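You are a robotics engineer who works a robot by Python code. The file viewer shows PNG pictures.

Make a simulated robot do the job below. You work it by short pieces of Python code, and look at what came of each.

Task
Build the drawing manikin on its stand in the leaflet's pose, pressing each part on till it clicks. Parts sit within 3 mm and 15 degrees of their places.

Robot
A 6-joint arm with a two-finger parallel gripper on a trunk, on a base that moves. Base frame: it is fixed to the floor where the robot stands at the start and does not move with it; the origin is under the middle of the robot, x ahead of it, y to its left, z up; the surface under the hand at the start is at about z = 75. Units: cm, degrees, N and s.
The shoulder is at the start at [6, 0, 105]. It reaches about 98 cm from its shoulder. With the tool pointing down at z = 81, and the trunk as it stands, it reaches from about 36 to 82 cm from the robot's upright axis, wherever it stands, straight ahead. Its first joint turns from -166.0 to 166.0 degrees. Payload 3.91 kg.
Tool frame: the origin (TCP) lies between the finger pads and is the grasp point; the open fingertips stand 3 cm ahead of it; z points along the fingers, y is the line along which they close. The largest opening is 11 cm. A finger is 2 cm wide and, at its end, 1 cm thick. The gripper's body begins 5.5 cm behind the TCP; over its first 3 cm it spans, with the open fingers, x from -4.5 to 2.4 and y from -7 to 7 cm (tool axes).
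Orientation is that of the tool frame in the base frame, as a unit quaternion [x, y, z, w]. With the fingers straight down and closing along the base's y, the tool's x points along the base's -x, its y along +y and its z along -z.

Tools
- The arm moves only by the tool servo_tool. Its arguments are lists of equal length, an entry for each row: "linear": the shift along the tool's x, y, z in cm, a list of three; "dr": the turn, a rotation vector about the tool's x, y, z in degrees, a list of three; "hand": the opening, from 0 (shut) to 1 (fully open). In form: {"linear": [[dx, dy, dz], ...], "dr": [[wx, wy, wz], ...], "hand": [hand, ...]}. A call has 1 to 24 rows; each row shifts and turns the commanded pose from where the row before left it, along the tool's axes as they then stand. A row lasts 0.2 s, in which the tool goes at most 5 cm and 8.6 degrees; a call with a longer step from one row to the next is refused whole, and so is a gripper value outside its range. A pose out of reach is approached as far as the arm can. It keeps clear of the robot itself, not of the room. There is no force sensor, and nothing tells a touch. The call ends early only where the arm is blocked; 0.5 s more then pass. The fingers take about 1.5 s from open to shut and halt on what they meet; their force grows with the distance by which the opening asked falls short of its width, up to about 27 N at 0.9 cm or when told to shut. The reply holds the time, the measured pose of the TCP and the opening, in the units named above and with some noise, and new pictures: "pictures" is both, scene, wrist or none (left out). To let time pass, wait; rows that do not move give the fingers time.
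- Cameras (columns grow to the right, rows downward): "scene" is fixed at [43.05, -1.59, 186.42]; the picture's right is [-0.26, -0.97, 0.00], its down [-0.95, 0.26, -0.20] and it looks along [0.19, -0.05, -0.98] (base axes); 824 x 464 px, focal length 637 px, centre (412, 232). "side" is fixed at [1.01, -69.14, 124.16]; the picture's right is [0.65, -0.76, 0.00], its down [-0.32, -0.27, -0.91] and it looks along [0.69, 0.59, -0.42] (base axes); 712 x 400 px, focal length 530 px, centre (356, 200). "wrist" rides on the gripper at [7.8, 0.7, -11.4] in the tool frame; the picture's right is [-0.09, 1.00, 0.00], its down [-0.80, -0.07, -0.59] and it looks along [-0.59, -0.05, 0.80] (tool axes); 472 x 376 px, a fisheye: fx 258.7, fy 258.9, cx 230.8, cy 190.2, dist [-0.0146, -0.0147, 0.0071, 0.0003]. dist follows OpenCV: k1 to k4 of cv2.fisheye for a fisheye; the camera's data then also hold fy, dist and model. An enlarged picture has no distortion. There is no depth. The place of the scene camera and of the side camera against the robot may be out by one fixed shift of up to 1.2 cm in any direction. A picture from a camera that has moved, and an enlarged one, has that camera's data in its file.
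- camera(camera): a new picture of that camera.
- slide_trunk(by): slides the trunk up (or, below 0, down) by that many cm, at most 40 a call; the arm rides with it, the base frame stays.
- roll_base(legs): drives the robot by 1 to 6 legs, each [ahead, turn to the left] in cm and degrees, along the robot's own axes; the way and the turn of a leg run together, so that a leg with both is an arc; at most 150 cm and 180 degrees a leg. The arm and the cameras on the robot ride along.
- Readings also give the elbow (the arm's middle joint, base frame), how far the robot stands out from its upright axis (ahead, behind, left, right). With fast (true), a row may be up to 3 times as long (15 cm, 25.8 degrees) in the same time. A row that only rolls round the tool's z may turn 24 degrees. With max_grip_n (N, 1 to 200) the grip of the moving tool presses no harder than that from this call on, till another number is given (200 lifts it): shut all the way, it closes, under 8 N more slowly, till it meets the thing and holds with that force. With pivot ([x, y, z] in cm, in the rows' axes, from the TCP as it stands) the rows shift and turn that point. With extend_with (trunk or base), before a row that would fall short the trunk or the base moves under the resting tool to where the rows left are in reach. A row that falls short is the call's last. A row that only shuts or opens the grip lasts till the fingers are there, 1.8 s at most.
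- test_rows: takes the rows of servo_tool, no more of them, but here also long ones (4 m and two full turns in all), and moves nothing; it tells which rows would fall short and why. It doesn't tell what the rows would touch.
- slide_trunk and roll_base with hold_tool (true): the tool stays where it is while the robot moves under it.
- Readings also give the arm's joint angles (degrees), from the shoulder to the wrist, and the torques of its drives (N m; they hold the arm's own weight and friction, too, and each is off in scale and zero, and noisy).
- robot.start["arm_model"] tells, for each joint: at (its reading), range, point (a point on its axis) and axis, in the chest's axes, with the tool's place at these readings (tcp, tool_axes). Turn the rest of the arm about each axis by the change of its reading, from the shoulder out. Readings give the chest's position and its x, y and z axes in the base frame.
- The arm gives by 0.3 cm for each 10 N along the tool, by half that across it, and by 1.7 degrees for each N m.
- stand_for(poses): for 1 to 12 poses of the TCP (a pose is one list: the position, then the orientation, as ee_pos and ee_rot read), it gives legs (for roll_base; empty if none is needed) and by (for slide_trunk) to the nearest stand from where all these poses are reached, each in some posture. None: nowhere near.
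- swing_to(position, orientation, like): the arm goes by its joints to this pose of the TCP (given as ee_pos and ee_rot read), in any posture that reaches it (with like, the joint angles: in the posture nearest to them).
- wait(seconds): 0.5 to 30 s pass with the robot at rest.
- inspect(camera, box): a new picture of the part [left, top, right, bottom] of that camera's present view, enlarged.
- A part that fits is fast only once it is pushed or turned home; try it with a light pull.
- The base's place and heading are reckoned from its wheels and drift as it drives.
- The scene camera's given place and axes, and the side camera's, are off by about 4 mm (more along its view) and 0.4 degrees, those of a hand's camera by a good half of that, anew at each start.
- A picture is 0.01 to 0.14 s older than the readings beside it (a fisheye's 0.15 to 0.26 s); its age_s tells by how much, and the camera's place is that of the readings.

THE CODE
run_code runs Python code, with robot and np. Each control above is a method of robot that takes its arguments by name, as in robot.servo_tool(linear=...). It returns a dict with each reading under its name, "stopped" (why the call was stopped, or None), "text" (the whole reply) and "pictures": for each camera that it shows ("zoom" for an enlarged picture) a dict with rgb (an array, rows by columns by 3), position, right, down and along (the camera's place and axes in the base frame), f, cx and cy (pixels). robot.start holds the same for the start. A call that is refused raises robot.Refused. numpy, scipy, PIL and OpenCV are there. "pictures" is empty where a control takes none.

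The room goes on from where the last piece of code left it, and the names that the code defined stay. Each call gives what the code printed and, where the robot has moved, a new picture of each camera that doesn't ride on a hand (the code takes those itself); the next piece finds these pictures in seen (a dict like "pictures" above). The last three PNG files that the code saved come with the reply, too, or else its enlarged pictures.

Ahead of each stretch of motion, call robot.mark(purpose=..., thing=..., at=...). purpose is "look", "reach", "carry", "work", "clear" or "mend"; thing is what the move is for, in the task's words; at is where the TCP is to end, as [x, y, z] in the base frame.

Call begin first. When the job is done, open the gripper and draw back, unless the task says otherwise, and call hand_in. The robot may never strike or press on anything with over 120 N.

Request:
begin()

```text
The code runs in /workdir/runs/start0.
t: 0.0
ee_pos: [40.59, -14.09, 105.51]
ee_rot: [0.0, 1.0, 0.0, 0.0]
gripper_width: 10.99
joint angles: [22.1, 2.1, 0.0, 124.2, 0.0, 53.7, -22.1]
joint torques: [-0.6, -7.64, -0.55, -5.01, 0.01, 0.05, 0.1]
elbow: [10.82, -2.2, 144.67]
trunk travel left (down, up): [-47.5, 13.5]
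robot x, y, heading: [0.37, -0.43, 0.1]
stands out: [46.2, 26.0, 26.3, 26.3]
chest position: [0.05, 0.1, 104.89]
chest axes: [[1.0, 0.0, -0.0001], [0.0, 1.0, 0.0], [0.0001, 0.0, 1.0]]
at 0 s; pictures: scene, side
```

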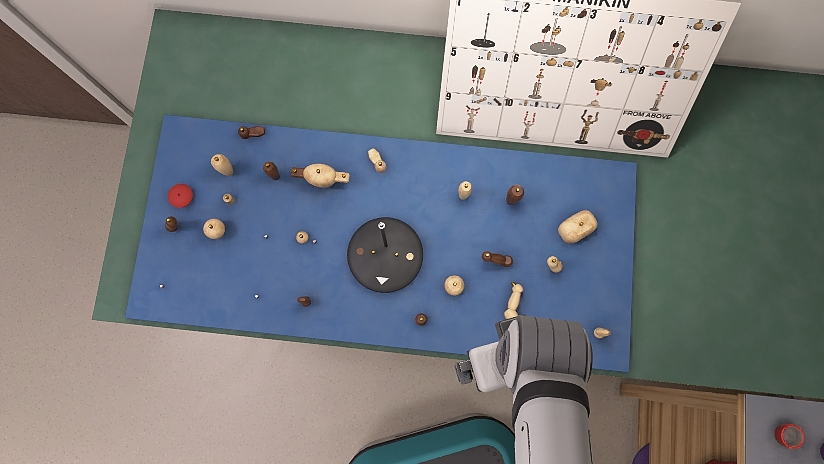

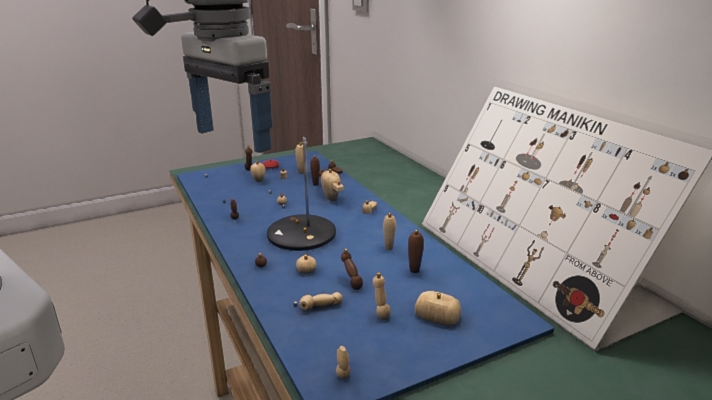

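```python
import numpy as np, cv2
from PIL import Image
print(robot.start.keys())
print(robot.start['arm_model'])
def save(p,name):
    Image.fromarray(np.asarray(p['rgb']).astype(np.uint8)).save(name)
def insp(cam,box,name=None):
    r=robot.inspect(camera=cam,box=box)
    p=r['pictures']['zoom']
    if name: save(p,name)
    return p
p=insp('scene',[430,0,750,165],'a.png'); print(p['rgb'].shape, {k:v for k,v in p.items() if k!='rgb'})
p=insp('side',[415,80,712,355],'b.png'); print(p['rgb'].shape)
```

```text
dict_keys(['stopped', 'text', 't', 'ee_pos', 'ee_rot', 'gripper_width', 'joint angles', 'joint torques', 'elbow', 'trunk travel left (down, up)', 'robot x, y, heading', 'stands out', 'chest position', 'chest axes', 'pictures', 'arm_model'])
{'at': [22.12, 2.12, 0.0, 124.16, 0.0, 53.72, -22.12], 'range': [[-164.0, 164.0], [-84.0, 118.0], [0.0, 0.0], [2.0, 147.0], [-164.0, 164.0], [-115.0, 115.0], [-172.0, 172.0]], 'point': [[5.99, 0.0, -15.98], [5.99, 0.0, 0.02], [6.4, -0.17, 12.01], [10.86, -1.98, 39.85], [21.78, -6.42, 35.89], [40.57, -14.05, 21.01], [40.57, -14.05, 14.01]], 'axis': [[0.0001, 0.0, -1.0], [0.3765, 0.9264, 0.0], [0.0, 0.0, 0.0], [0.3765, 0.9264, 0.0], [0.7469, -0.3035, -0.5916], [0.3765, 0.9264, 0.0], [0.0001, -0.0001, -1.0]], 'slides': [False, False, False, False, False, False, False], 'tcp': [40.57, -14.05, 0.51], 'tool_axes': [[-1.0, -0.0001, -0.0001], [-0.0001, 1.0, -0.0001], [0.0001, -0.0001, -1.0]]}
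(464, 824, 3) {'position': array([ 43.05,  -1.59, 186.42]), 'right': array([-0.2611, -0.9653,  0.    ]), 'down': array([-0.9464,  0.2559, -0.197 ]), 'along': array([ 0.1902, -0.0514, -0.9804]), 'f': 1641.3, 'cx': -46.4, 'cy': 597.4, 'age_s': 0.029}
(400, 712, 3)
at 0 s; pictures: a.png, b.png
```

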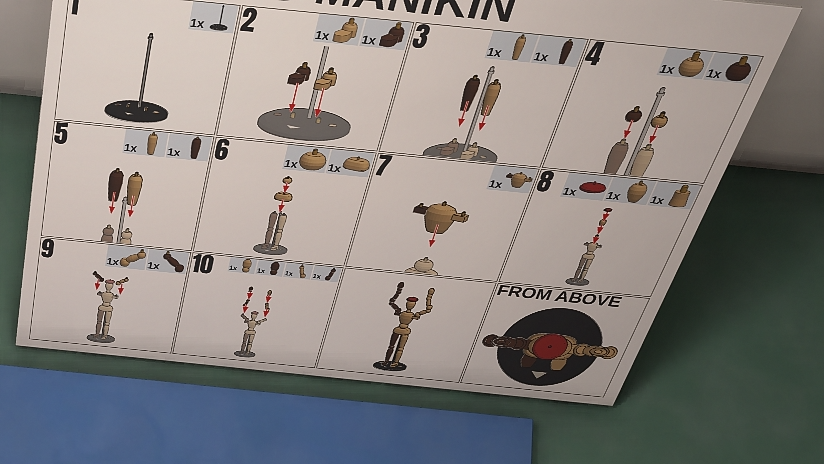

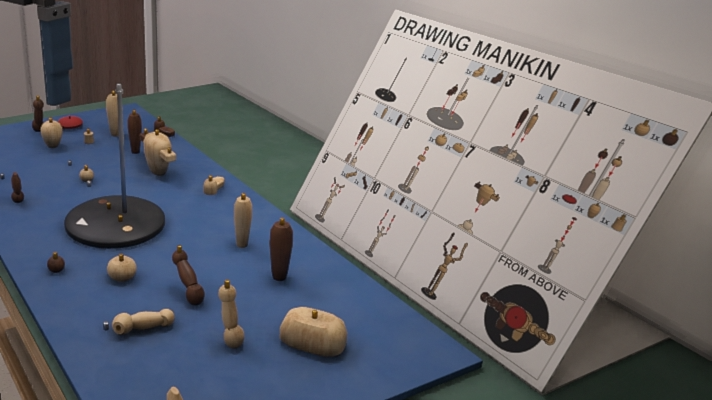

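```python
insp('scene',[445,0,600,87],'a.png');insp('scene',[580,5,735,92],'b.png');insp('scene',[435,65,590,152],'c.png')
```

```text
at 0 s; pictures: a.png, b.png, c.png
```

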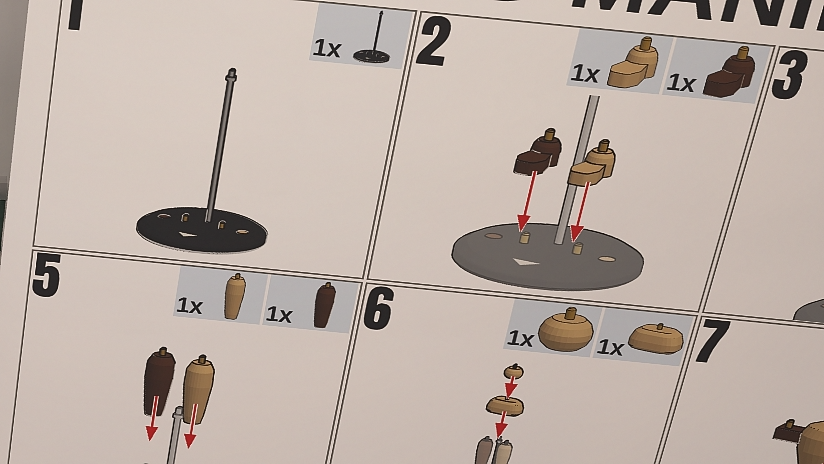

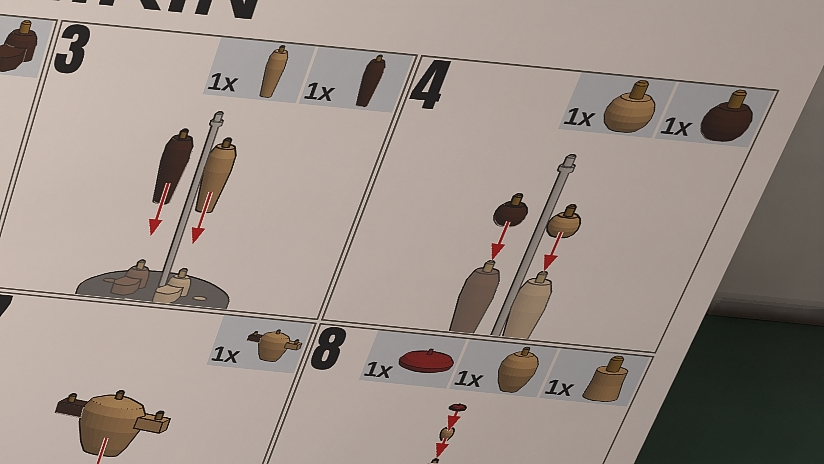

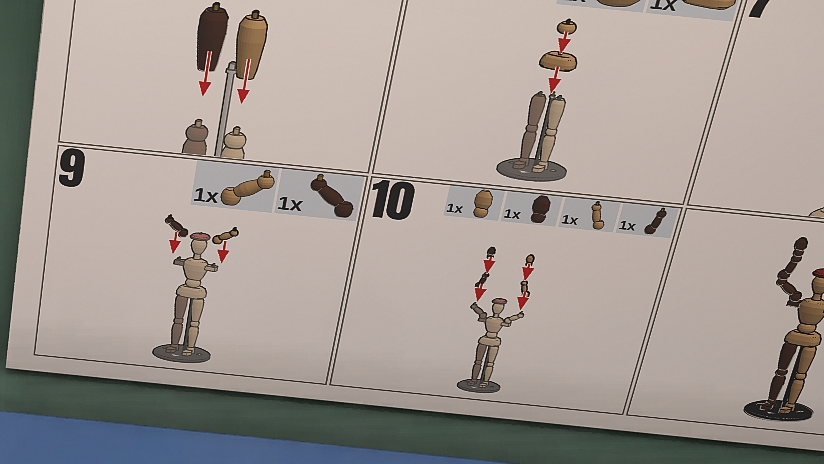

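```python
insp('scene',[555,80,695,159],'a.png');insp('side',[495,230,625,330],'b.png');insp('scene',[560,45,700,124],'c.png')
```

```text
at 0 s; pictures: a.png, b.png, c.png
```

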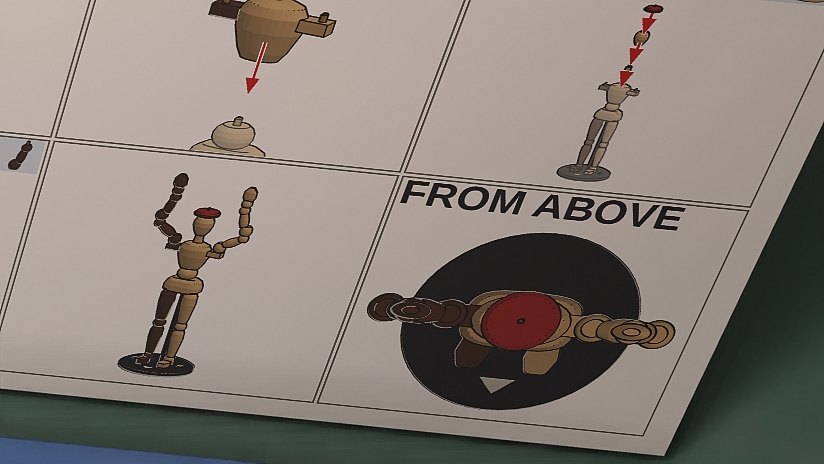

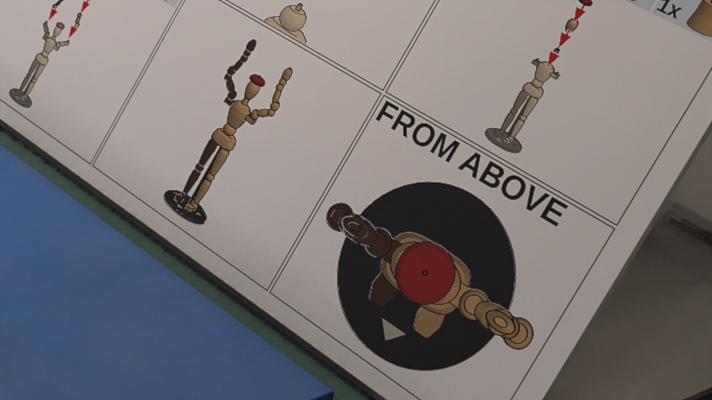

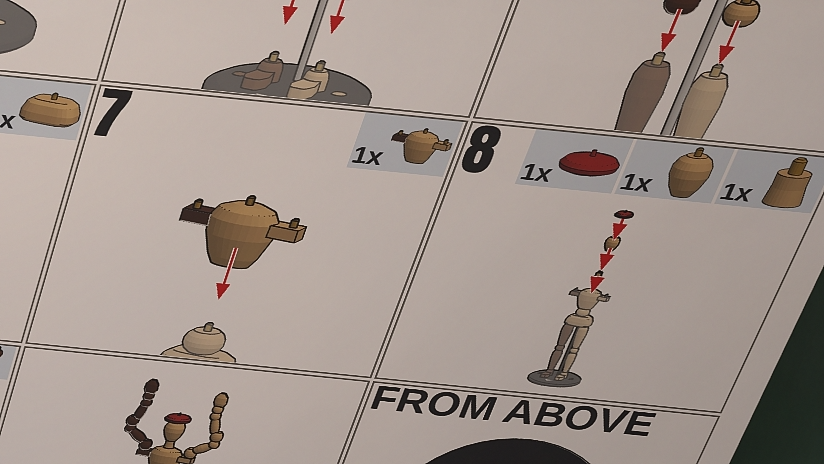

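```python
insp('scene',[140,110,400,256],'a.png');insp('scene',[140,200,440,369],'b.png');insp('scene',[400,170,680,350],'c.png')
```

```text
at 0 s; pictures: a.png, b.png, c.png
```

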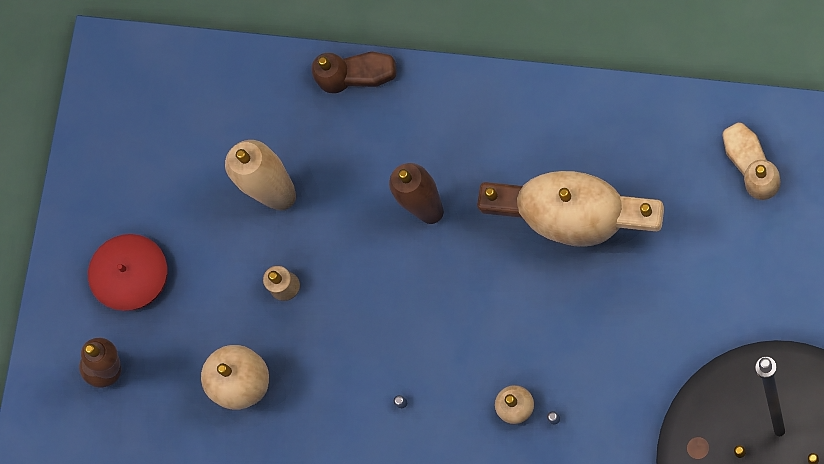

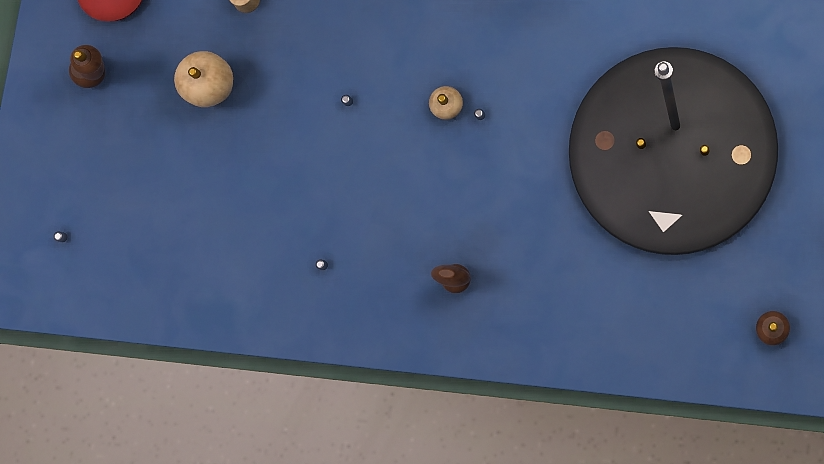

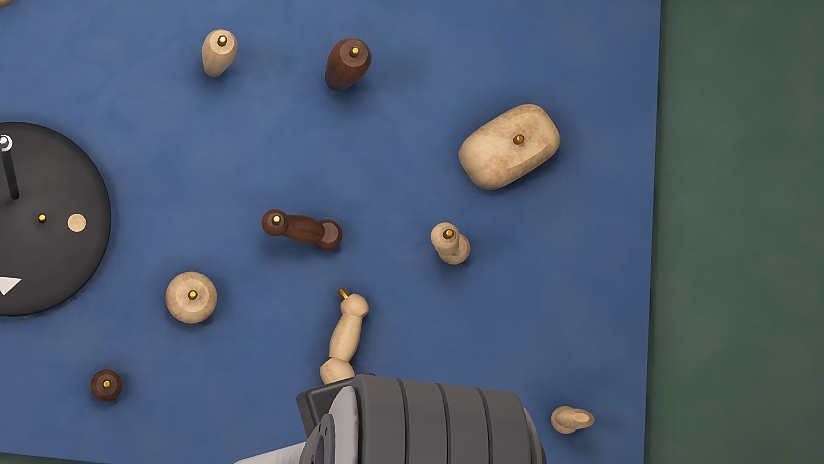

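```python
insp('side',[195,125,385,232],'a.png');insp('side',[240,195,480,330],'b.png');insp('side',[270,265,480,385],'c.png')
```

```text
at 0 s; pictures: a.png, b.png, c.png
```

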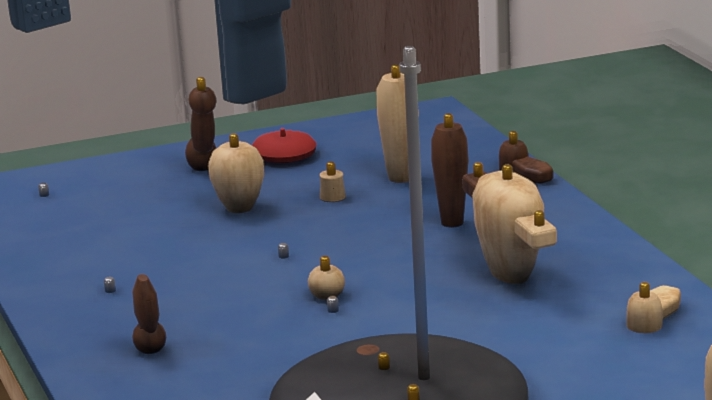

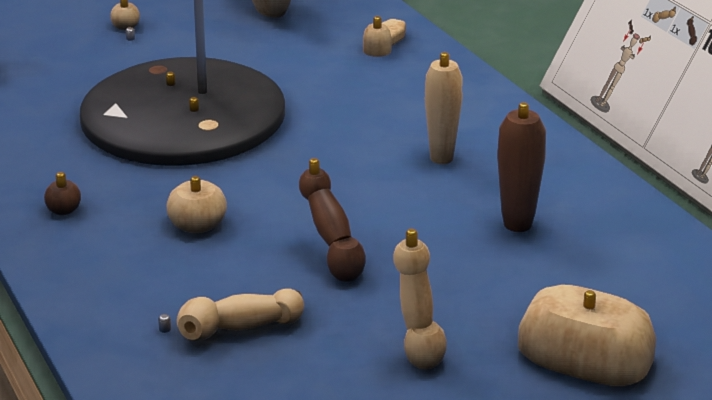

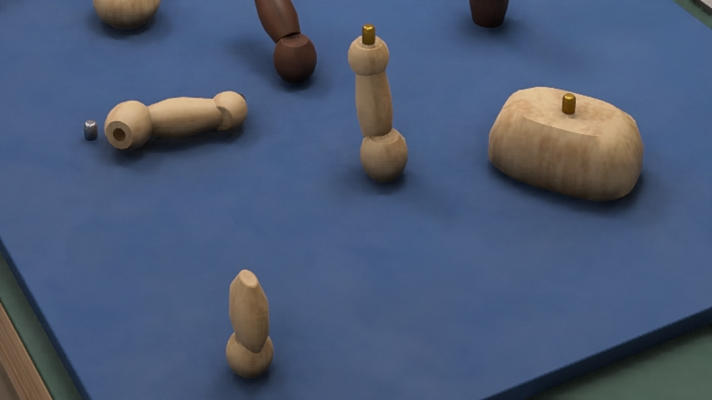

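```python
from scipy.spatial.transform import Rotation as Rot
np.set_printoptions(precision=2,suppress=True,linewidth=150)
S0=robot.start['pictures']
for k in S0: print(k,{a:b for a,b in S0[k].items() if a!='rgb'})
def ray(p,u,v):
    d=np.array(p['along'])+np.array(p['right'])*(u-p['cx'])/p['f']+np.array(p['down'])*(v-p['cy'])/p['f']
    return np.array(p['position'],float),d/np.linalg.norm(d)
def onz(p,u,v,z):
    o,d=ray(p,u,v); return o+d*(z-o[2])/d[2]
def tri(rays):
    A=np.zeros((3,3));b=np.zeros(3)
    for o,d in rays:
        M=np.eye(3)-np.outer(d,d);A+=M;b+=M@o
    x=np.linalg.solve(A,b)
    return x,[np.linalg.norm(np.cross(x-o,d)) for o,d in rays]
def proj(p,X):
    q=np.asarray(X,float)-p['position']
    return np.array([p['cx']+p['f']*(q@p['right'])/(q@p['along']),p['cy']+p['f']*(q@p['down'])/(q@p['along'])])
sc,sd=S0['scene'],S0['side']
pts={'rodtop':((381.6,224.8),(304,138)),'pegD':((373.2,252),(297.5,221)),'pegL':((396.6,254.5),(305.3,229.3)),
'footL':((380.2,164.3),(367,201)),'footD':((242,130),(332,161)),'thighL':((216.5,159.3),(300.5,143.3)),'shinD':((267.5,165.5),(314.6,156.3)),
'chest':((318,171),(330.4,170)),'beret':((178.7,194.5),(270.4,160)),'neck':((226.3,197),(283.3,169)),'head':((210.5,226.3),(257.4,161.7)),
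'foreD':((168.5,220),(248.5,146.2)),'kneeL':((301.2,236),(281.7,194.2)),'kneeD':((420.8,318.8),(260.5,253.8)),'waist':((454.5,284.3),(306,255.5)),
'shinL':((466,186),(389.7,213.5)),'thighD':((517.3,190),(416.3,230.5)),'pelvis':((581.3,224),(438.6,293.5)),'upD':((487,255),(345.8,249.3)),'foreL':((554,260.5),(378.7,273))}
for k,(a,b) in pts.items():
    x,e=tri([ray(sc,*a),ray(sd,*b)]);print(k,x,np.round(e,2),'r',np.hypot(x[0],x[1]).round(1))
for uv in [(165,116),(636,163),(628,371),(127,318)]: print(onz(sc,*uv,75.3))
r=robot.camera(camera='wrist'); print({k:v for k,v in r.items() if k not in('pictures',)}); pw=r['pictures']['wrist'];print({a:b for a,b in pw.items() if a!='rgb'}); 
Image.fromarray(pw['rgb']).resize((944,752),Image.BICUBIC).save('a.png')
```

```text
scene {'position': array([ 43.05,  -1.59, 186.42]), 'right': array([-0.26, -0.97,  0.  ]), 'down': array([-0.95,  0.26, -0.2 ]), 'along': array([ 0.19, -0.05, -0.98]), 'f': 637.4, 'cx': 412.0, 'cy': 232.0, 'age_s': 0.029}
wrist {'position': array([ 32.67, -13.32, 116.92]), 'right': array([0.09, 1.  , 0.  ]), 'down': array([ 0.8 , -0.07,  0.59]), 'along': array([ 0.59, -0.05, -0.8 ]), 'f': 258.7, 'cx': 230.8, 'cy': 190.2, 'fy': 258.9, 'dist': array([-0.01, -0.01,  0.01,  0.  ]), 'model': 'fisheye', 'age_s': 0.191}
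side {'position': array([  1.01, -69.14, 124.16]), 'right': array([ 0.65, -0.76,  0.  ]), 'down': array([-0.32, -0.27, -0.91]), 'along': array([ 0.69,  0.59, -0.42]), 'f': 529.7, 'cx': 356.0, 'cy': 200.0, 'age_s': 0.034}
rodtop [63.33 -2.55 94.47] [0.29 0.29] r 63.4
pegD [62.87 -0.1  77.15] [0.35 0.35] r 62.9
pegL [61.34 -3.9  77.26] [0.32 0.32] r 61.5
footL [77.74 -5.3  77.78] [0.38 0.38] r 77.9
footD [90.71 17.05 77.45] [0.52 0.52] r 92.3
thighL [84.39 21.43 82.76] [0.5 0.5] r 87.1
shinD [81.22 13.41 82.21] [0.46 0.46] r 82.3
chest [78.09  5.39 81.84] [0.39 0.39] r 78.3
beret [82.11 30.53 76.88] [0.55 0.55] r 87.6
neck [79.26 22.39 77.36] [0.51 0.51] r 82.4
head [74.06 25.47 79.97] [0.51 0.51] r 78.3
foreD [76.46 31.58 81.82] [0.55 0.55] r 82.7
kneeL [68.88 11.25 77.5 ] [0.43 0.43] r 69.8
kneeD [49.56 -5.01 77.62] [0.34 0.34] r 49.8
waist [ 53.63 -12.08  78.2 ] [0.31 0.31] r 55.0
shinL [ 68.72 -18.13  82.4 ] [0.29 0.29] r 71.1
thighD [ 65.59 -26.1   83.03] [0.23 0.23] r 70.6
pelvis [ 57.73 -35.84  79.18] [0.18 0.18] r 68.0
upD [ 56.68 -18.46  80.49] [0.25 0.25] r 59.6
foreL [ 52.64 -28.61  82.15] [0.19 0.19] r 59.9
[97.59 30.89 75.3 ]
[ 66.33 -50.06  75.3 ]
[ 31.69 -36.63  75.3 ]
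[62.83 44.18 75.3 ]
{'stopped': None, 'text': 'taken', 'taken': ''}
{'position': array([ 32.67, -13.32, 116.92]), 'right': array([0.09, 1.  , 0.  ]), 'down': array([ 0.8 , -0.07,  0.59]), 'along': array([ 0.59, -0.05, -0.8 ]), 'f': 258.7, 'cx': 230.8, 'cy': 190.2, 'fy': 258.9, 'dist': array([-0.01, -0.01,  0.01,  0.  ]), 'model': 'fisheye', 'age_s': 0.191}
at 0 s; pictures: a.png
```

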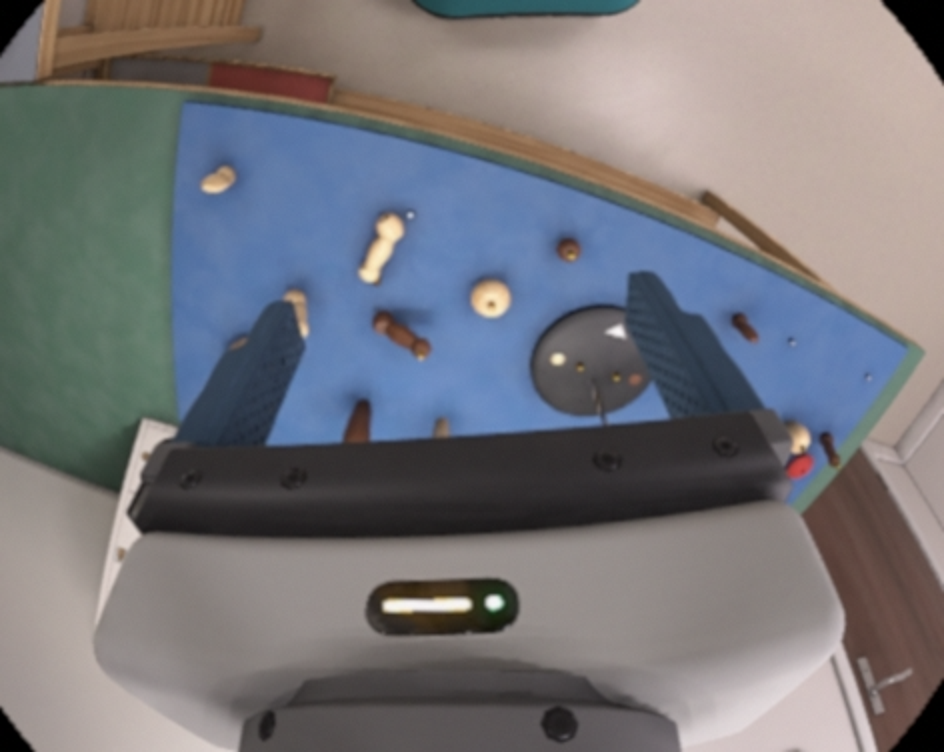

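```python
insp('side',[100,0,385,160],'a.png');insp('side',[175,70,295,160],'b.png');p=insp('wrist',[255,140,345,212],'c.png');print(p['rgb'].shape,{a:b for a,b in p.items() if a!='rgb'})
```

```text
(472, 472, 3) {'position': array([ 32.67, -13.32, 116.92]), 'right': array([0.09, 1.  , 0.  ]), 'down': array([ 0.8 , -0.07,  0.59]), 'along': array([ 0.59, -0.05, -0.8 ]), 'f': 1217.9, 'cx': -114.6, 'cy': 309.2, 'age_s': 0.191}
at 0 s; pictures: a.png, b.png, c.png
```

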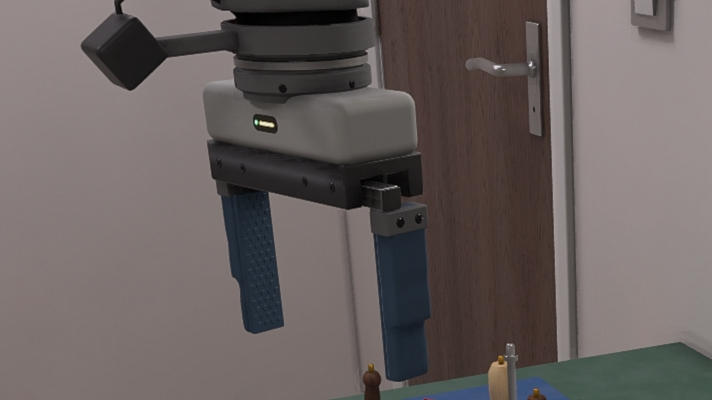

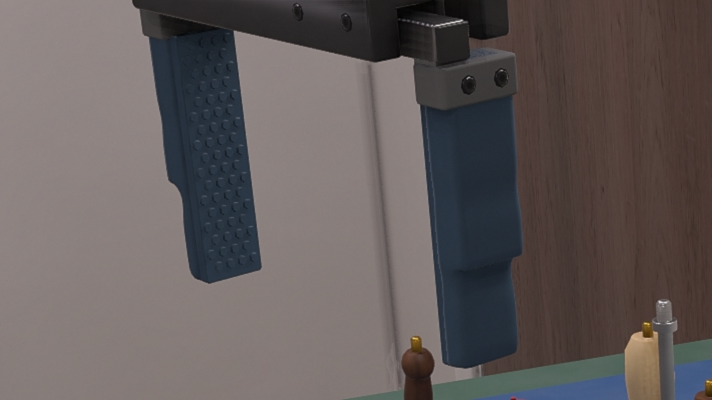

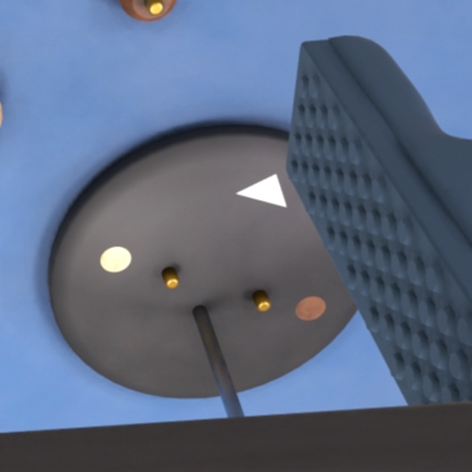

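```python
import pickle
P0={k:tri([ray(sc,*a),ray(sd,*b)])[0] for k,(a,b) in pts.items()}
P0['handD']=onz(sc,304,300,77.5);P0['handL']=onz(sc,601,332,77.5);P0['upL']=onz(sc,514,302,76.3)
SZ={'scene':(824,464),'side':(712,400),'wrist':(472,376)}
def zoomat(cam,uv,z=6.0):
    W,H=SZ[cam]; w,h=W/z,H/z
    l=min(max(uv[0]-w/2,0),W-w);t=min(max(uv[1]-h/2,0),H-h)
    return insp(cam,[int(round(l)),int(round(t)),int(round(l+w)),int(round(t+h))])
def zoomX(cam,X,z=6.0):
    return zoomat(cam,proj(S0[cam],X),z)
Z={}
for k,X in P0.items():
    c=X.copy()
    if k not in('rodtop','pegD','pegL','handD','handL','upL'): c[2]=(X[2]+75)/2
    Z[k]={'scene':zoomX('scene',c),'side':zoomX('side',c),'c':c}
print(Z['footL']['scene']['f'],Z['footL']['side']['f'],Z['footL']['scene']['cx'])
from PIL import ImageDraw
def crop(p,uv,w,h,s=2):
    # returns a picture dict of the crop, scaled by s
    l=int(round(uv[0]-w/2));t=int(round(uv[1]-h/2))
    im=Image.fromarray(p['rgb']).crop((l,t,l+w,t+h)).resize((int(w*s),int(h*s)),Image.BICUBIC)
    q=dict(p);q['rgb']=np.array(im);q['f']=p['f']*s;q['cx']=(p['cx']-l)*s;q['cy']=(p['cy']-t)*s
    return q
def sheet(ims,cols,name,labels=None):
    w=max(i.shape[1] for i in ims);h=max(i.shape[0] for i in ims);rows=(len(ims)+cols-1)//cols
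    o=Image.new('RGB',(w*cols,h*rows))
    d=ImageDraw.Draw(o)
    for i,im in enumerate(ims):
        o.paste(Image.fromarray(im),((i%cols)*w,(i//cols)*h))
        if labels: d.text(((i%cols)*w+3,(i//cols)*h+3),labels[i],fill=(255,255,0))
    o.save(name)
def pair(ks,name,w=240,h=300,s=1.5):
    ims=[];lab=[]
    for cam in('scene','side'):
        for k in ks:
            p=Z[k][cam];ims.append(crop(p,proj(p,Z[k]['c']),w,h,s)['rgb']);lab.append(k)
    sheet(ims,len(ks),name,lab)
pair(['footL','footD','handD','handL'],'a.png',180,180,2)
pair(['upD','upL','foreD','foreL'],'b.png',260,300,1.4)
pair(['pelvis','chest','head'],'c.png',380,300,1.3)
```

```text
3833.8 3162.1 595.4
at 0 s; pictures: a.png, b.png, c.png
```

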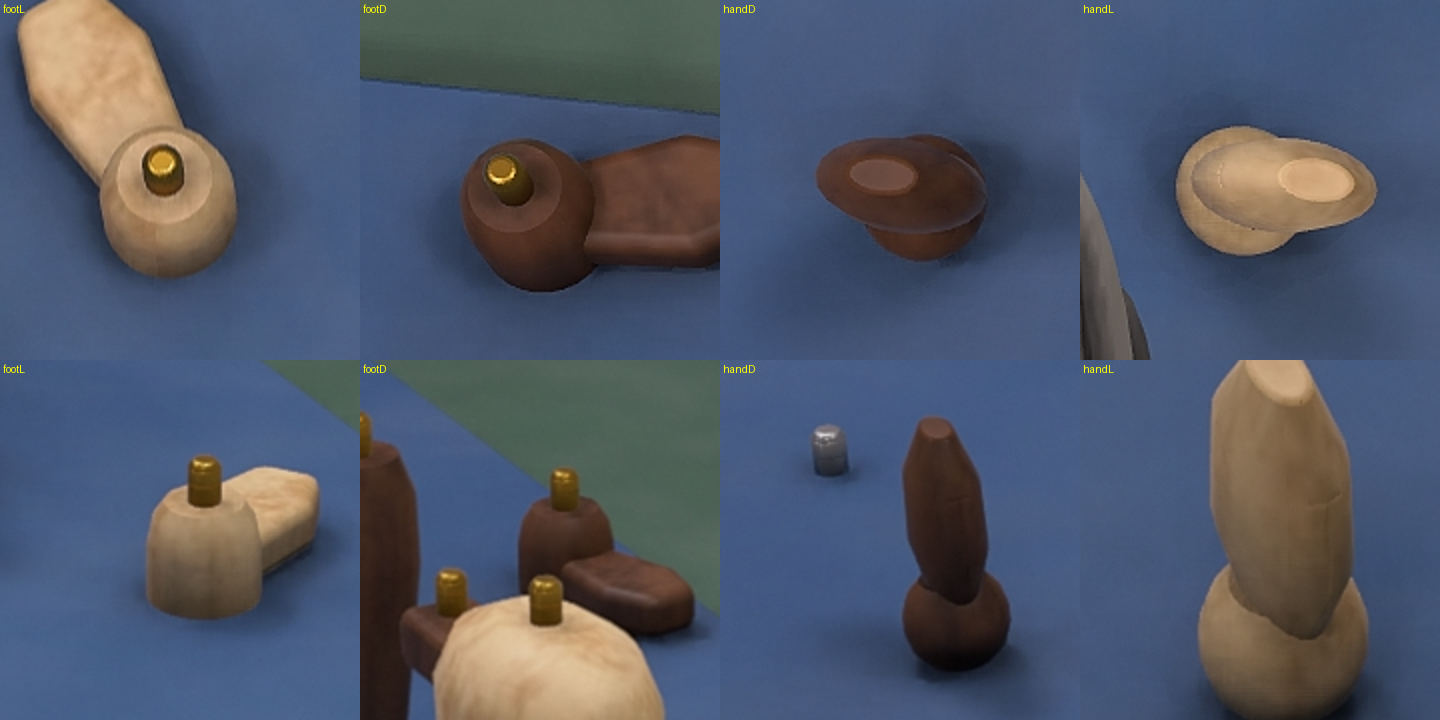

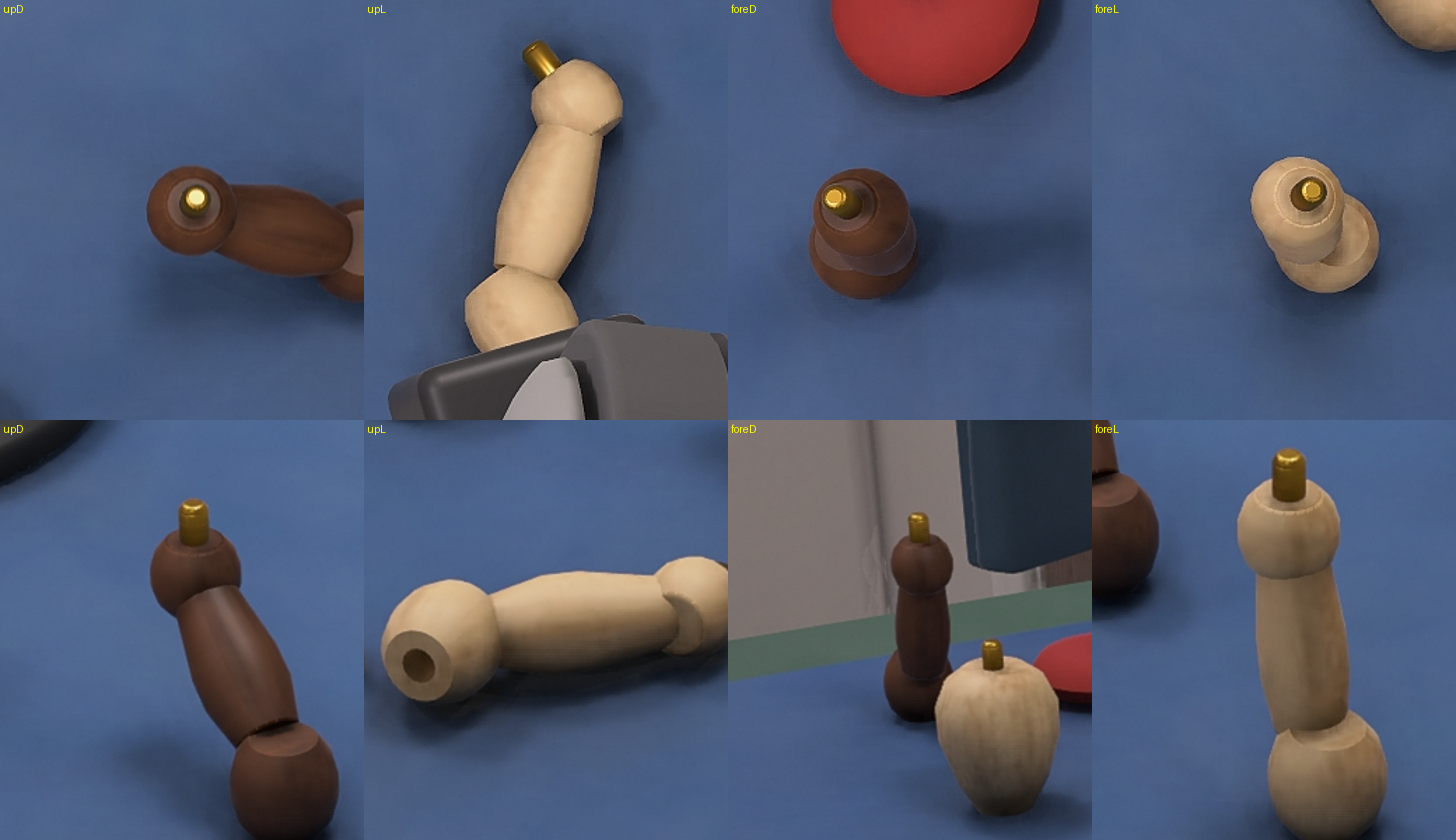

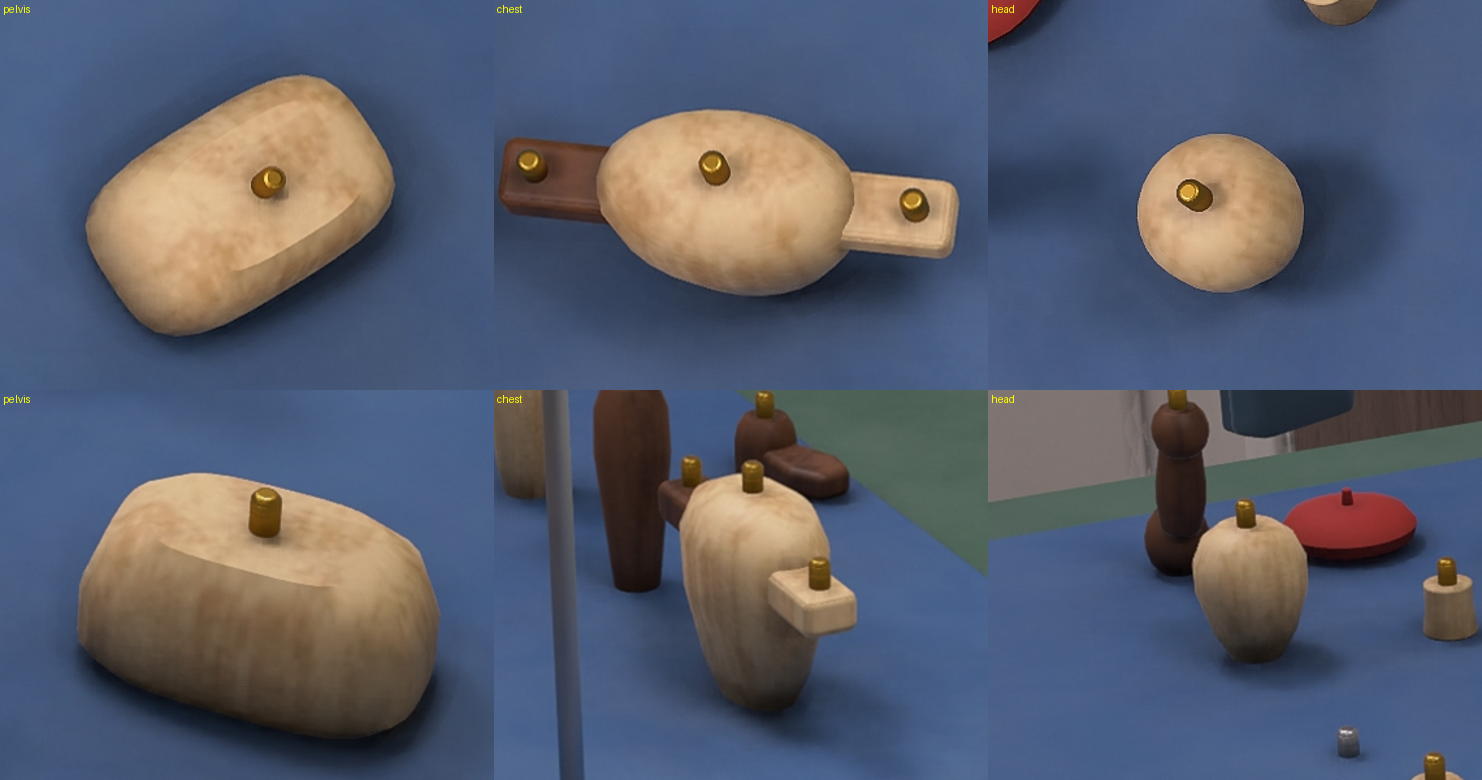

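```python
from scipy import ndimage as ndi
from scipy.optimize import least_squares
def goldmap(rgb):
    a=ndi.gaussian_filter(rgb.astype(float),(0.6,0.6,0))
    return (a[...,1]-a[...,2])/(a.sum(2)+25)
def findpeg(p,uv,rad=None,dist=None,th=None,dbg=None):
    # silhouette centroid of the gold peg nearest to uv; pixel coordinates with the origin at the picture's corner
    s=p['f']/dist
    R=int(rad if rad else 1.3*s)
    q=crop(p,uv,2*R,2*R,1); k=4
    g=cv2.resize(goldmap(q['rgb']),None,fx=k,fy=k,interpolation=cv2.INTER_CUBIC)
    if th is None: th=0.175
    m=g>th
    m=ndi.binary_closing(m,iterations=max(1,int(0.05*s*k)))
    lab,n=ndi.label(m)
    best=None
    for i in range(1,n+1):
        yy,xx=np.nonzero(lab==i)
        A=len(yy)/(k*s)**2
        if A<0.1: continue
        d=np.hypot(xx.mean()/k-R,yy.mean()/k-R)
        if best is None or d<best[0]: best=(d,xx,yy)
    if best is None: return None
    hull=cv2.convexHull(np.c_[best[1],best[2]].astype(np.int32))
    M=cv2.moments(hull); c=np.array([M['m10'],M['m01']])/M['m00']
    if dbg is not None:
        im=cv2.resize(q['rgb'],None,fx=k,fy=k,interpolation=cv2.INTER_CUBIC);cv2.polylines(im,[hull],True,(0,255,0),1);cv2.circle(im,tuple(int(v) for v in c),2,(255,0,0),-1)
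        dbg.append(cv2.resize(im,(180,180),interpolation=cv2.INTER_AREA))
    uvq=(c+0.5)/k
    rect=cv2.minAreaRect(hull)
    return np.array([uvq[0]-q['cx']+p['cx'],uvq[1]-q['cy']+p['cy']]),M['m00']/(k*s)**2,np.sort(rect[1])/(k*s)
P0['shD']=tri([ray(sc,294.7,171),ray(sd,322.4,169.5)])[0];P0['shL']=tri([ray(sc,343.7,176),ray(sd,338.8,182.5)])[0]
for k in('shD','shL'): Z[k]=Z['chest']
OBS=[];dbg=[];lab=[]
for k in P0:
    if k in('rodtop','beret','handD','handL','upL'): continue
    rs=[]
    for cam in('scene','side'):
        p=Z[k][cam];X=P0[k]-[0,0,0.2]
        r=findpeg(p,proj(p,X),dist=np.linalg.norm(X-p['position']),dbg=dbg)
        if r is None: print(k,cam,'none');continue
        lab.append(k+' '+cam)
        OBS.append(dict(pt=k,cam=cam,xy=np.array([(r[0][0]-p['cx'])/p['f'],(r[0][1]-p['cy'])/p['f']])))
        rs.append(ray(p,*r[0]));print(k,cam,round(r[1],3),r[2],end=' | ')
    print(tri(rs)[0],round(tri(rs)[1][0],2))
sheet(dbg,8,'a.png',lab)
```

```text
pegD scene 0.25 [0.53 0.6 ] | pegD side 0.386 [0.51 0.83] | [62.85 -0.12 77.01] 0.34
pegL scene 0.246 [0.52 0.6 ] | pegL side 0.385 [0.51 0.83] | [61.36 -3.89 77.04] 0.32
footL scene 0.283 [0.52 0.7 ] | footL side 0.366 [0.51 0.82] | [77.94 -5.27 77.31] 0.33
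footD scene 0.329 [0.54 0.76] | footD side 0.36 [0.49 0.81] | [90.81 17.06 77.19] 0.46
thighL scene 0.408 [0.58 0.84] | thighL side 0.367 [0.5  0.82] | [84.49 21.47 82.49] 0.48
shinD scene 0.318 [0.54 0.73] | shinD side 0.353 [0.48 0.81] | [81.33 13.43 81.89] 0.43
chest scene 0.346 [0.56 0.74] | chest side 0.382 [0.51 0.81] | [78.12  5.38 81.55] 0.38
neck scene 0.349 [0.55 0.79] | neck side 0.35 [0.49 0.81] | [79.28 22.4  77.03] 0.49
head scene 0.379 [0.58 0.8 ] | head side 0.364 [0.51 0.81] | [74.07 25.51 79.68] 0.51
foreD scene 0.343 [0.55 0.82] | foreD side 0.38 [0.5  0.84] | [76.51 31.64 81.45] 0.54
kneeL scene 0.234 [0.54 0.54] | kneeL side 0.356 [0.49 0.81] | [68.96 11.34 77.1 ] 0.41
kneeD scene 0.205 [0.5  0.51] | kneeD side 0.391 [0.51 0.86] | [49.49 -5.12 77.31] 0.3
waist scene 0.222 [0.52 0.54] | waist side 0.407 [0.53 0.86] | [ 53.59 -12.15  77.91] 0.25
shinL scene 0.298 [0.54 0.69] | shinL side 0.388 [0.52 0.82] | [ 68.77 -18.21  82.06] 0.24
thighD scene 0.28 [0.52 0.69] | thighD side 0.399 [0.53 0.85] | [ 65.59 -26.22  82.72] 0.19
pelvis scene 0.364 [0.57 0.77] | pelvis side 0.467 [0.57 0.93] | [ 57.74 -35.95  78.74] 0.14
upD scene 0.208 [0.51 0.52] | upD side 0.377 [0.49 0.85] | [ 56.65 -18.56  80.17] 0.2
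foreL scene 0.277 [0.54 0.66] | foreL side 0.411 [0.53 0.88] | [ 52.62 -28.7   81.77] 0.15
shD scene 0.293 [0.52 0.71] | shD side 0.353 [0.49 0.82] | [79.7   9.34 80.21] 0.4
shL scene 0.301 [0.55 0.69] | shL side 0.39 [0.51 0.83] | [76.54  1.42 80.27] 0.36
at 0 s; pictures: a.png
```

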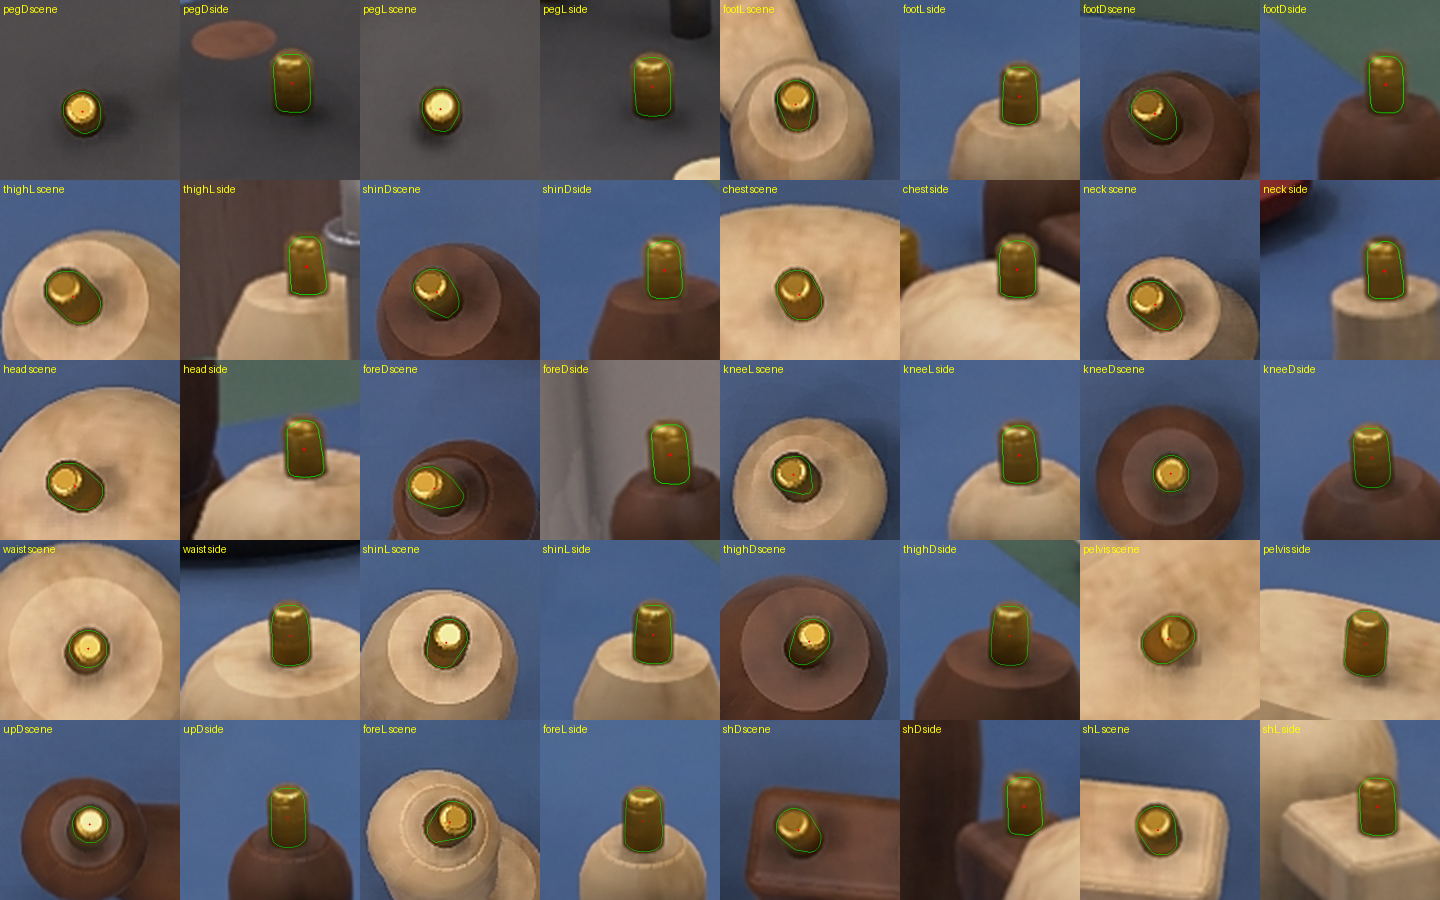

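```python
np.set_printoptions(precision=3,suppress=True,linewidth=160)
for i in range(4):
    p=robot.camera(camera='wrist')['pictures']['wrist'];print(p['position'],np.round(p['right'],5).tolist(),np.round(p['along'],5).tolist())
print(p['dist'].tolist())
r=robot.inspect(camera='wrist',box=[200,100,280,164]);print({k:v for k,v in r.items() if k!='pictures'});p=r['pictures']['zoom'];print(p['rgb'].shape,{a:b for a,b in p.items() if a!='rgb'})
r=robot.inspect(camera='wrist',box=[360,150,440,214]);p=r['pictures']['zoom'];print(p['rgb'].shape,{a:b for a,b in p.items() if a!='rgb'});save(p,'a.png')
print(robot.start['ee_pos'],robot.start['ee_rot'])
print([m for m in dir(robot) if not m.startswith('_')])
t=robot.test_rows(linear=[[0,0,1]],dr=[[0,0,0]],hand=[1]);print(t)
```

```text
[ 32.67 -13.32 116.92] [0.0893, 0.996, 0.0009] [0.592, -0.0523, -0.8043]
[ 32.67 -13.32 116.92] [0.0893, 0.996, 0.0009] [0.592, -0.0523, -0.8043]
[ 32.67 -13.32 116.92] [0.0893, 0.996, 0.0009] [0.592, -0.0523, -0.8043]
[ 32.67 -13.32 116.92] [0.0893, 0.996, 0.0009] [0.592, -0.0523, -0.8043]
[-0.0146, -0.0147, 0.0071, 0.0003]
{'stopped': None, 'text': '5.59 times; it has an f, cx and cy of its own', '5.59 times; it has an f, cx and cy of its own': ''}
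(472, 472, 3) {'position': array([ 32.67, -13.32, 116.92]), 'right': array([0.089, 0.996, 0.001]), 'down': array([ 0.801, -0.072,  0.594]), 'along': array([ 0.592, -0.052, -0.804]), 'f': 1446.6, 'cx': 180.8, 'cy': 576.3, 'age_s': 0.191}
(472, 472, 3) {'position': array([ 32.67, -13.32, 116.92]), 'right': array([0.089, 0.996, 0.001]), 'down': array([ 0.801, -0.072,  0.594]), 'along': array([ 0.592, -0.052, -0.804]), 'f': 877.9, 'cx': -481.7, 'cy': 273.7, 'age_s': 0.191}
[40.59, -14.09, 105.51] [0.0, 1.0, 0.0, 0.0]
['Refused', 'start']
{'stopped': None, 'text': 'every row is in reach', 'every row is in reach': '', 'pictures': {}}
at 0 s; pictures: scene, side, a.png
```

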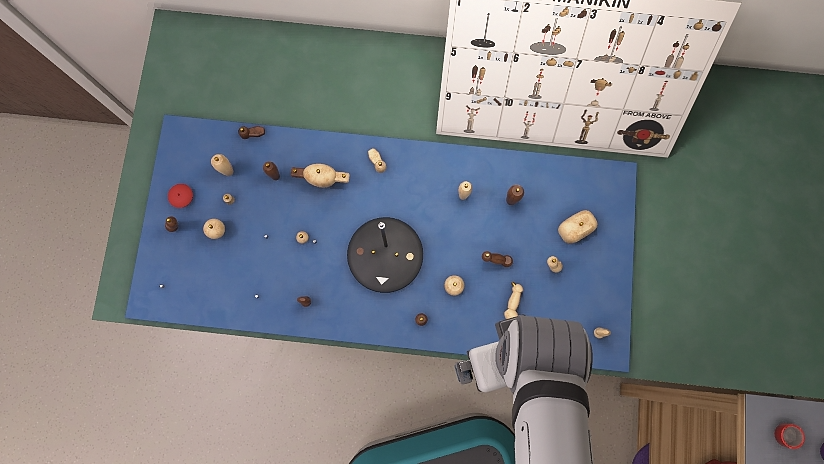

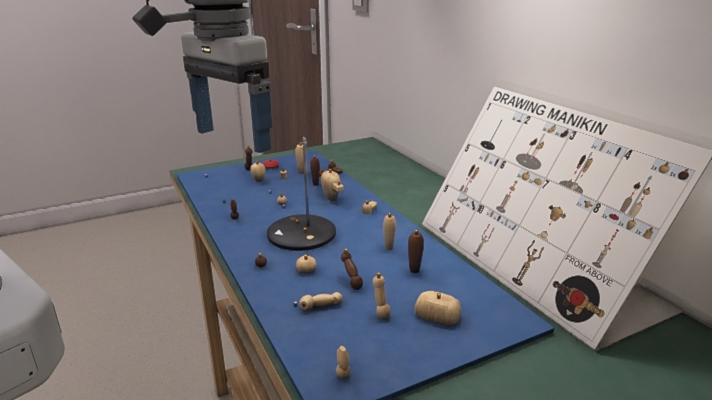

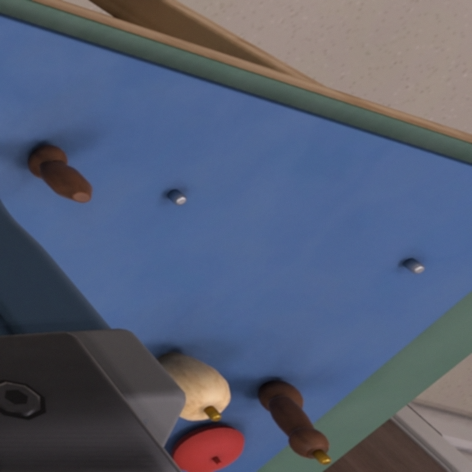

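```python
def camR(p): 
    M=np.c_[p['right'],p['down'],p['along']].astype(float);U,_,V=np.linalg.svd(M);return U@V
WF=dict(fx=258.7,fy=258.9,cx=230.8,cy=190.2,k=np.array([-0.0146,-0.0147,0.0071,0.0003]))
def fish(q):
    r=np.hypot(q[0],q[1]);th=np.arctan2(r,q[2]);k=WF['k'];td=th*(1+k[0]*th**2+k[1]*th**4+k[2]*th**6+k[3]*th**8)
    return np.array([WF['cx']+WF['fx']*td*q[0]/max(r,1e-9),WF['cy']+WF['fy']*td*q[1]/max(r,1e-9)])
# calibration state.  World = the robot's frame at its working stand (station 1); station 0 = the start
CAL=dict(scene=np.zeros(6),side=np.zeros(6),wrist=np.zeros(6),st0=np.zeros(3))
STATION=0
def fixcam(cam,pos,R,st=1,C=None):
    C=C or CAL;c=C[cam]
    if cam=='wrist':
        pos2=pos+R@c[:3];R2=R@Rot.from_rotvec(c[3:]).as_matrix()
        if st==0:
            Rz=Rot.from_rotvec([0,0,C['st0'][2]]).as_matrix();pos2=Rz@pos2+[C['st0'][0],C['st0'][1],0];R2=Rz@R2
        return pos2,R2
    return pos+c[:3],R@Rot.from_rotvec(c[3:]).as_matrix()
def cor(p,cam,st=None):
    st=STATION if st is None else st
    pos,R=fixcam(cam,np.array(p['position'],float),camR(p),st)
    q=dict(p);q['position']=pos;q['right'],q['down'],q['along']=R[:,0],R[:,1],R[:,2];q['raw']=(np.array(p['position'],float),camR(p));q['cam']=cam;q['st']=st
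    return q
def wpic():
    return cor(robot.camera(camera='wrist')['pictures']['wrist'],'wrist')
def wuv(pw,X):
    return fish(camR(pw).T@(np.asarray(X)-pw['position']))
def zoom(cam,X,z=6.0,pw=None):
    if cam=='wrist':
        pw=pw or wpic();uv=wuv(pw,X);h=472/z/2
        l=min(max(uv[0]-h,0),472-2*h);t=min(max(uv[1]-h,0),376-2*h) if 2*h<376 else 0
        p=insp('wrist',[int(round(l)),int(round(t)),int(round(l+2*h)),int(round(min(t+2*h,376)))])
    else:
        p=zoomat(cam,proj(cor(S0[cam],cam),X),z)
    return cor(p,cam)
def addobs(pt,p,uv,sig=0.03):
    OBS.append(dict(pt=pt,cam=p['cam'],xy=np.array([(uv[0]-p['cx'])/p['f'],(uv[1]-p['cy'])/p['f']]),pos=p['raw'][0],R=p['raw'][1],st=p['st'],sig=sig))
for o in OBS:
    o.update(pos=np.array(S0[o['cam']]['position'],float),R=camR(S0[o['cam']]),st=0,sig=0.025)
PT={k:P0[k]-[0,0,0.3] for k in set(o['pt'] for o in OBS)}
pw=wpic();dbg=[];lab=[];W0={}
for k in ['pegD','pegL','kneeD','waist','upD','head','foreD']:
    p=zoom('wrist',PT[k],pw=pw);W0[k]=p;d=np.linalg.norm(PT[k]-p['position'])
    r=findpeg(p,proj(p,PT[k]),rad=2.2*p['f']/d*(2 if k in('head','foreD') else 1),dist=(PT[k]-p['position'])@p['along'],dbg=dbg);lab.append(k)
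    print(k,r,proj(p,PT[k]));W0[k]['det']=r
sheet(dbg,4,'a.png',lab)
print(robot.start['text'])
```

```text
pegD (array([203.197, 241.762]), np.float64(0.32712818107209735), array([0.507, 0.775])) [219.178 235.518]
pegL (array([206.989, 244.985]), np.float64(0.32353713305442733), array([0.501, 0.758])) [222.389 238.748]
kneeD (array([196.755, 262.814]), np.float64(0.2642959301911008), array([0.481, 0.689])) [215.968 255.295]
waist (array([216.09 , 251.428]), np.float64(0.3125197461264579), array([0.482, 0.748])) [232.516 245.74 ]
upD (array([226.111, 240.892]), np.float64(0.29131066544742723), array([0.476, 0.739])) [240.739 237.065]
head (array([177.648, 218.028]), np.float64(0.34040747205910954), array([0.462, 0.879])) [190.844 215.899]
foreD (array([169.439, 209.268]), np.float64(0.31372666684251516), array([0.43 , 0.874])) [182.325 208.58 ]
t: 0.0
ee_pos: [40.59, -14.09, 105.51]
ee_rot: [0.0, 1.0, 0.0, 0.0]
gripper_width: 10.99
joint angles: [22.1, 2.1, 0.0, 124.2, 0.0, 53.7, -22.1]
joint torques: [-0.6, -7.64, -0.55, -5.01, 0.01, 0.05, 0.1]
elbow: [10.82, -2.2, 144.67]
trunk travel left (down, up): [-47.5, 13.5]
robot x, y, heading: [0.37, -0.43, 0.1]
stands out: [46.2, 26.0, 26.3, 26.3]
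chest position: [0.05, 0.1, 104.89]
chest axes: [[1.0, 0.0, -0.0001], [0.0, 1.0, 0.0], [0.0001, 0.0, 1.0]]
at 0 s; pictures: a.png
```

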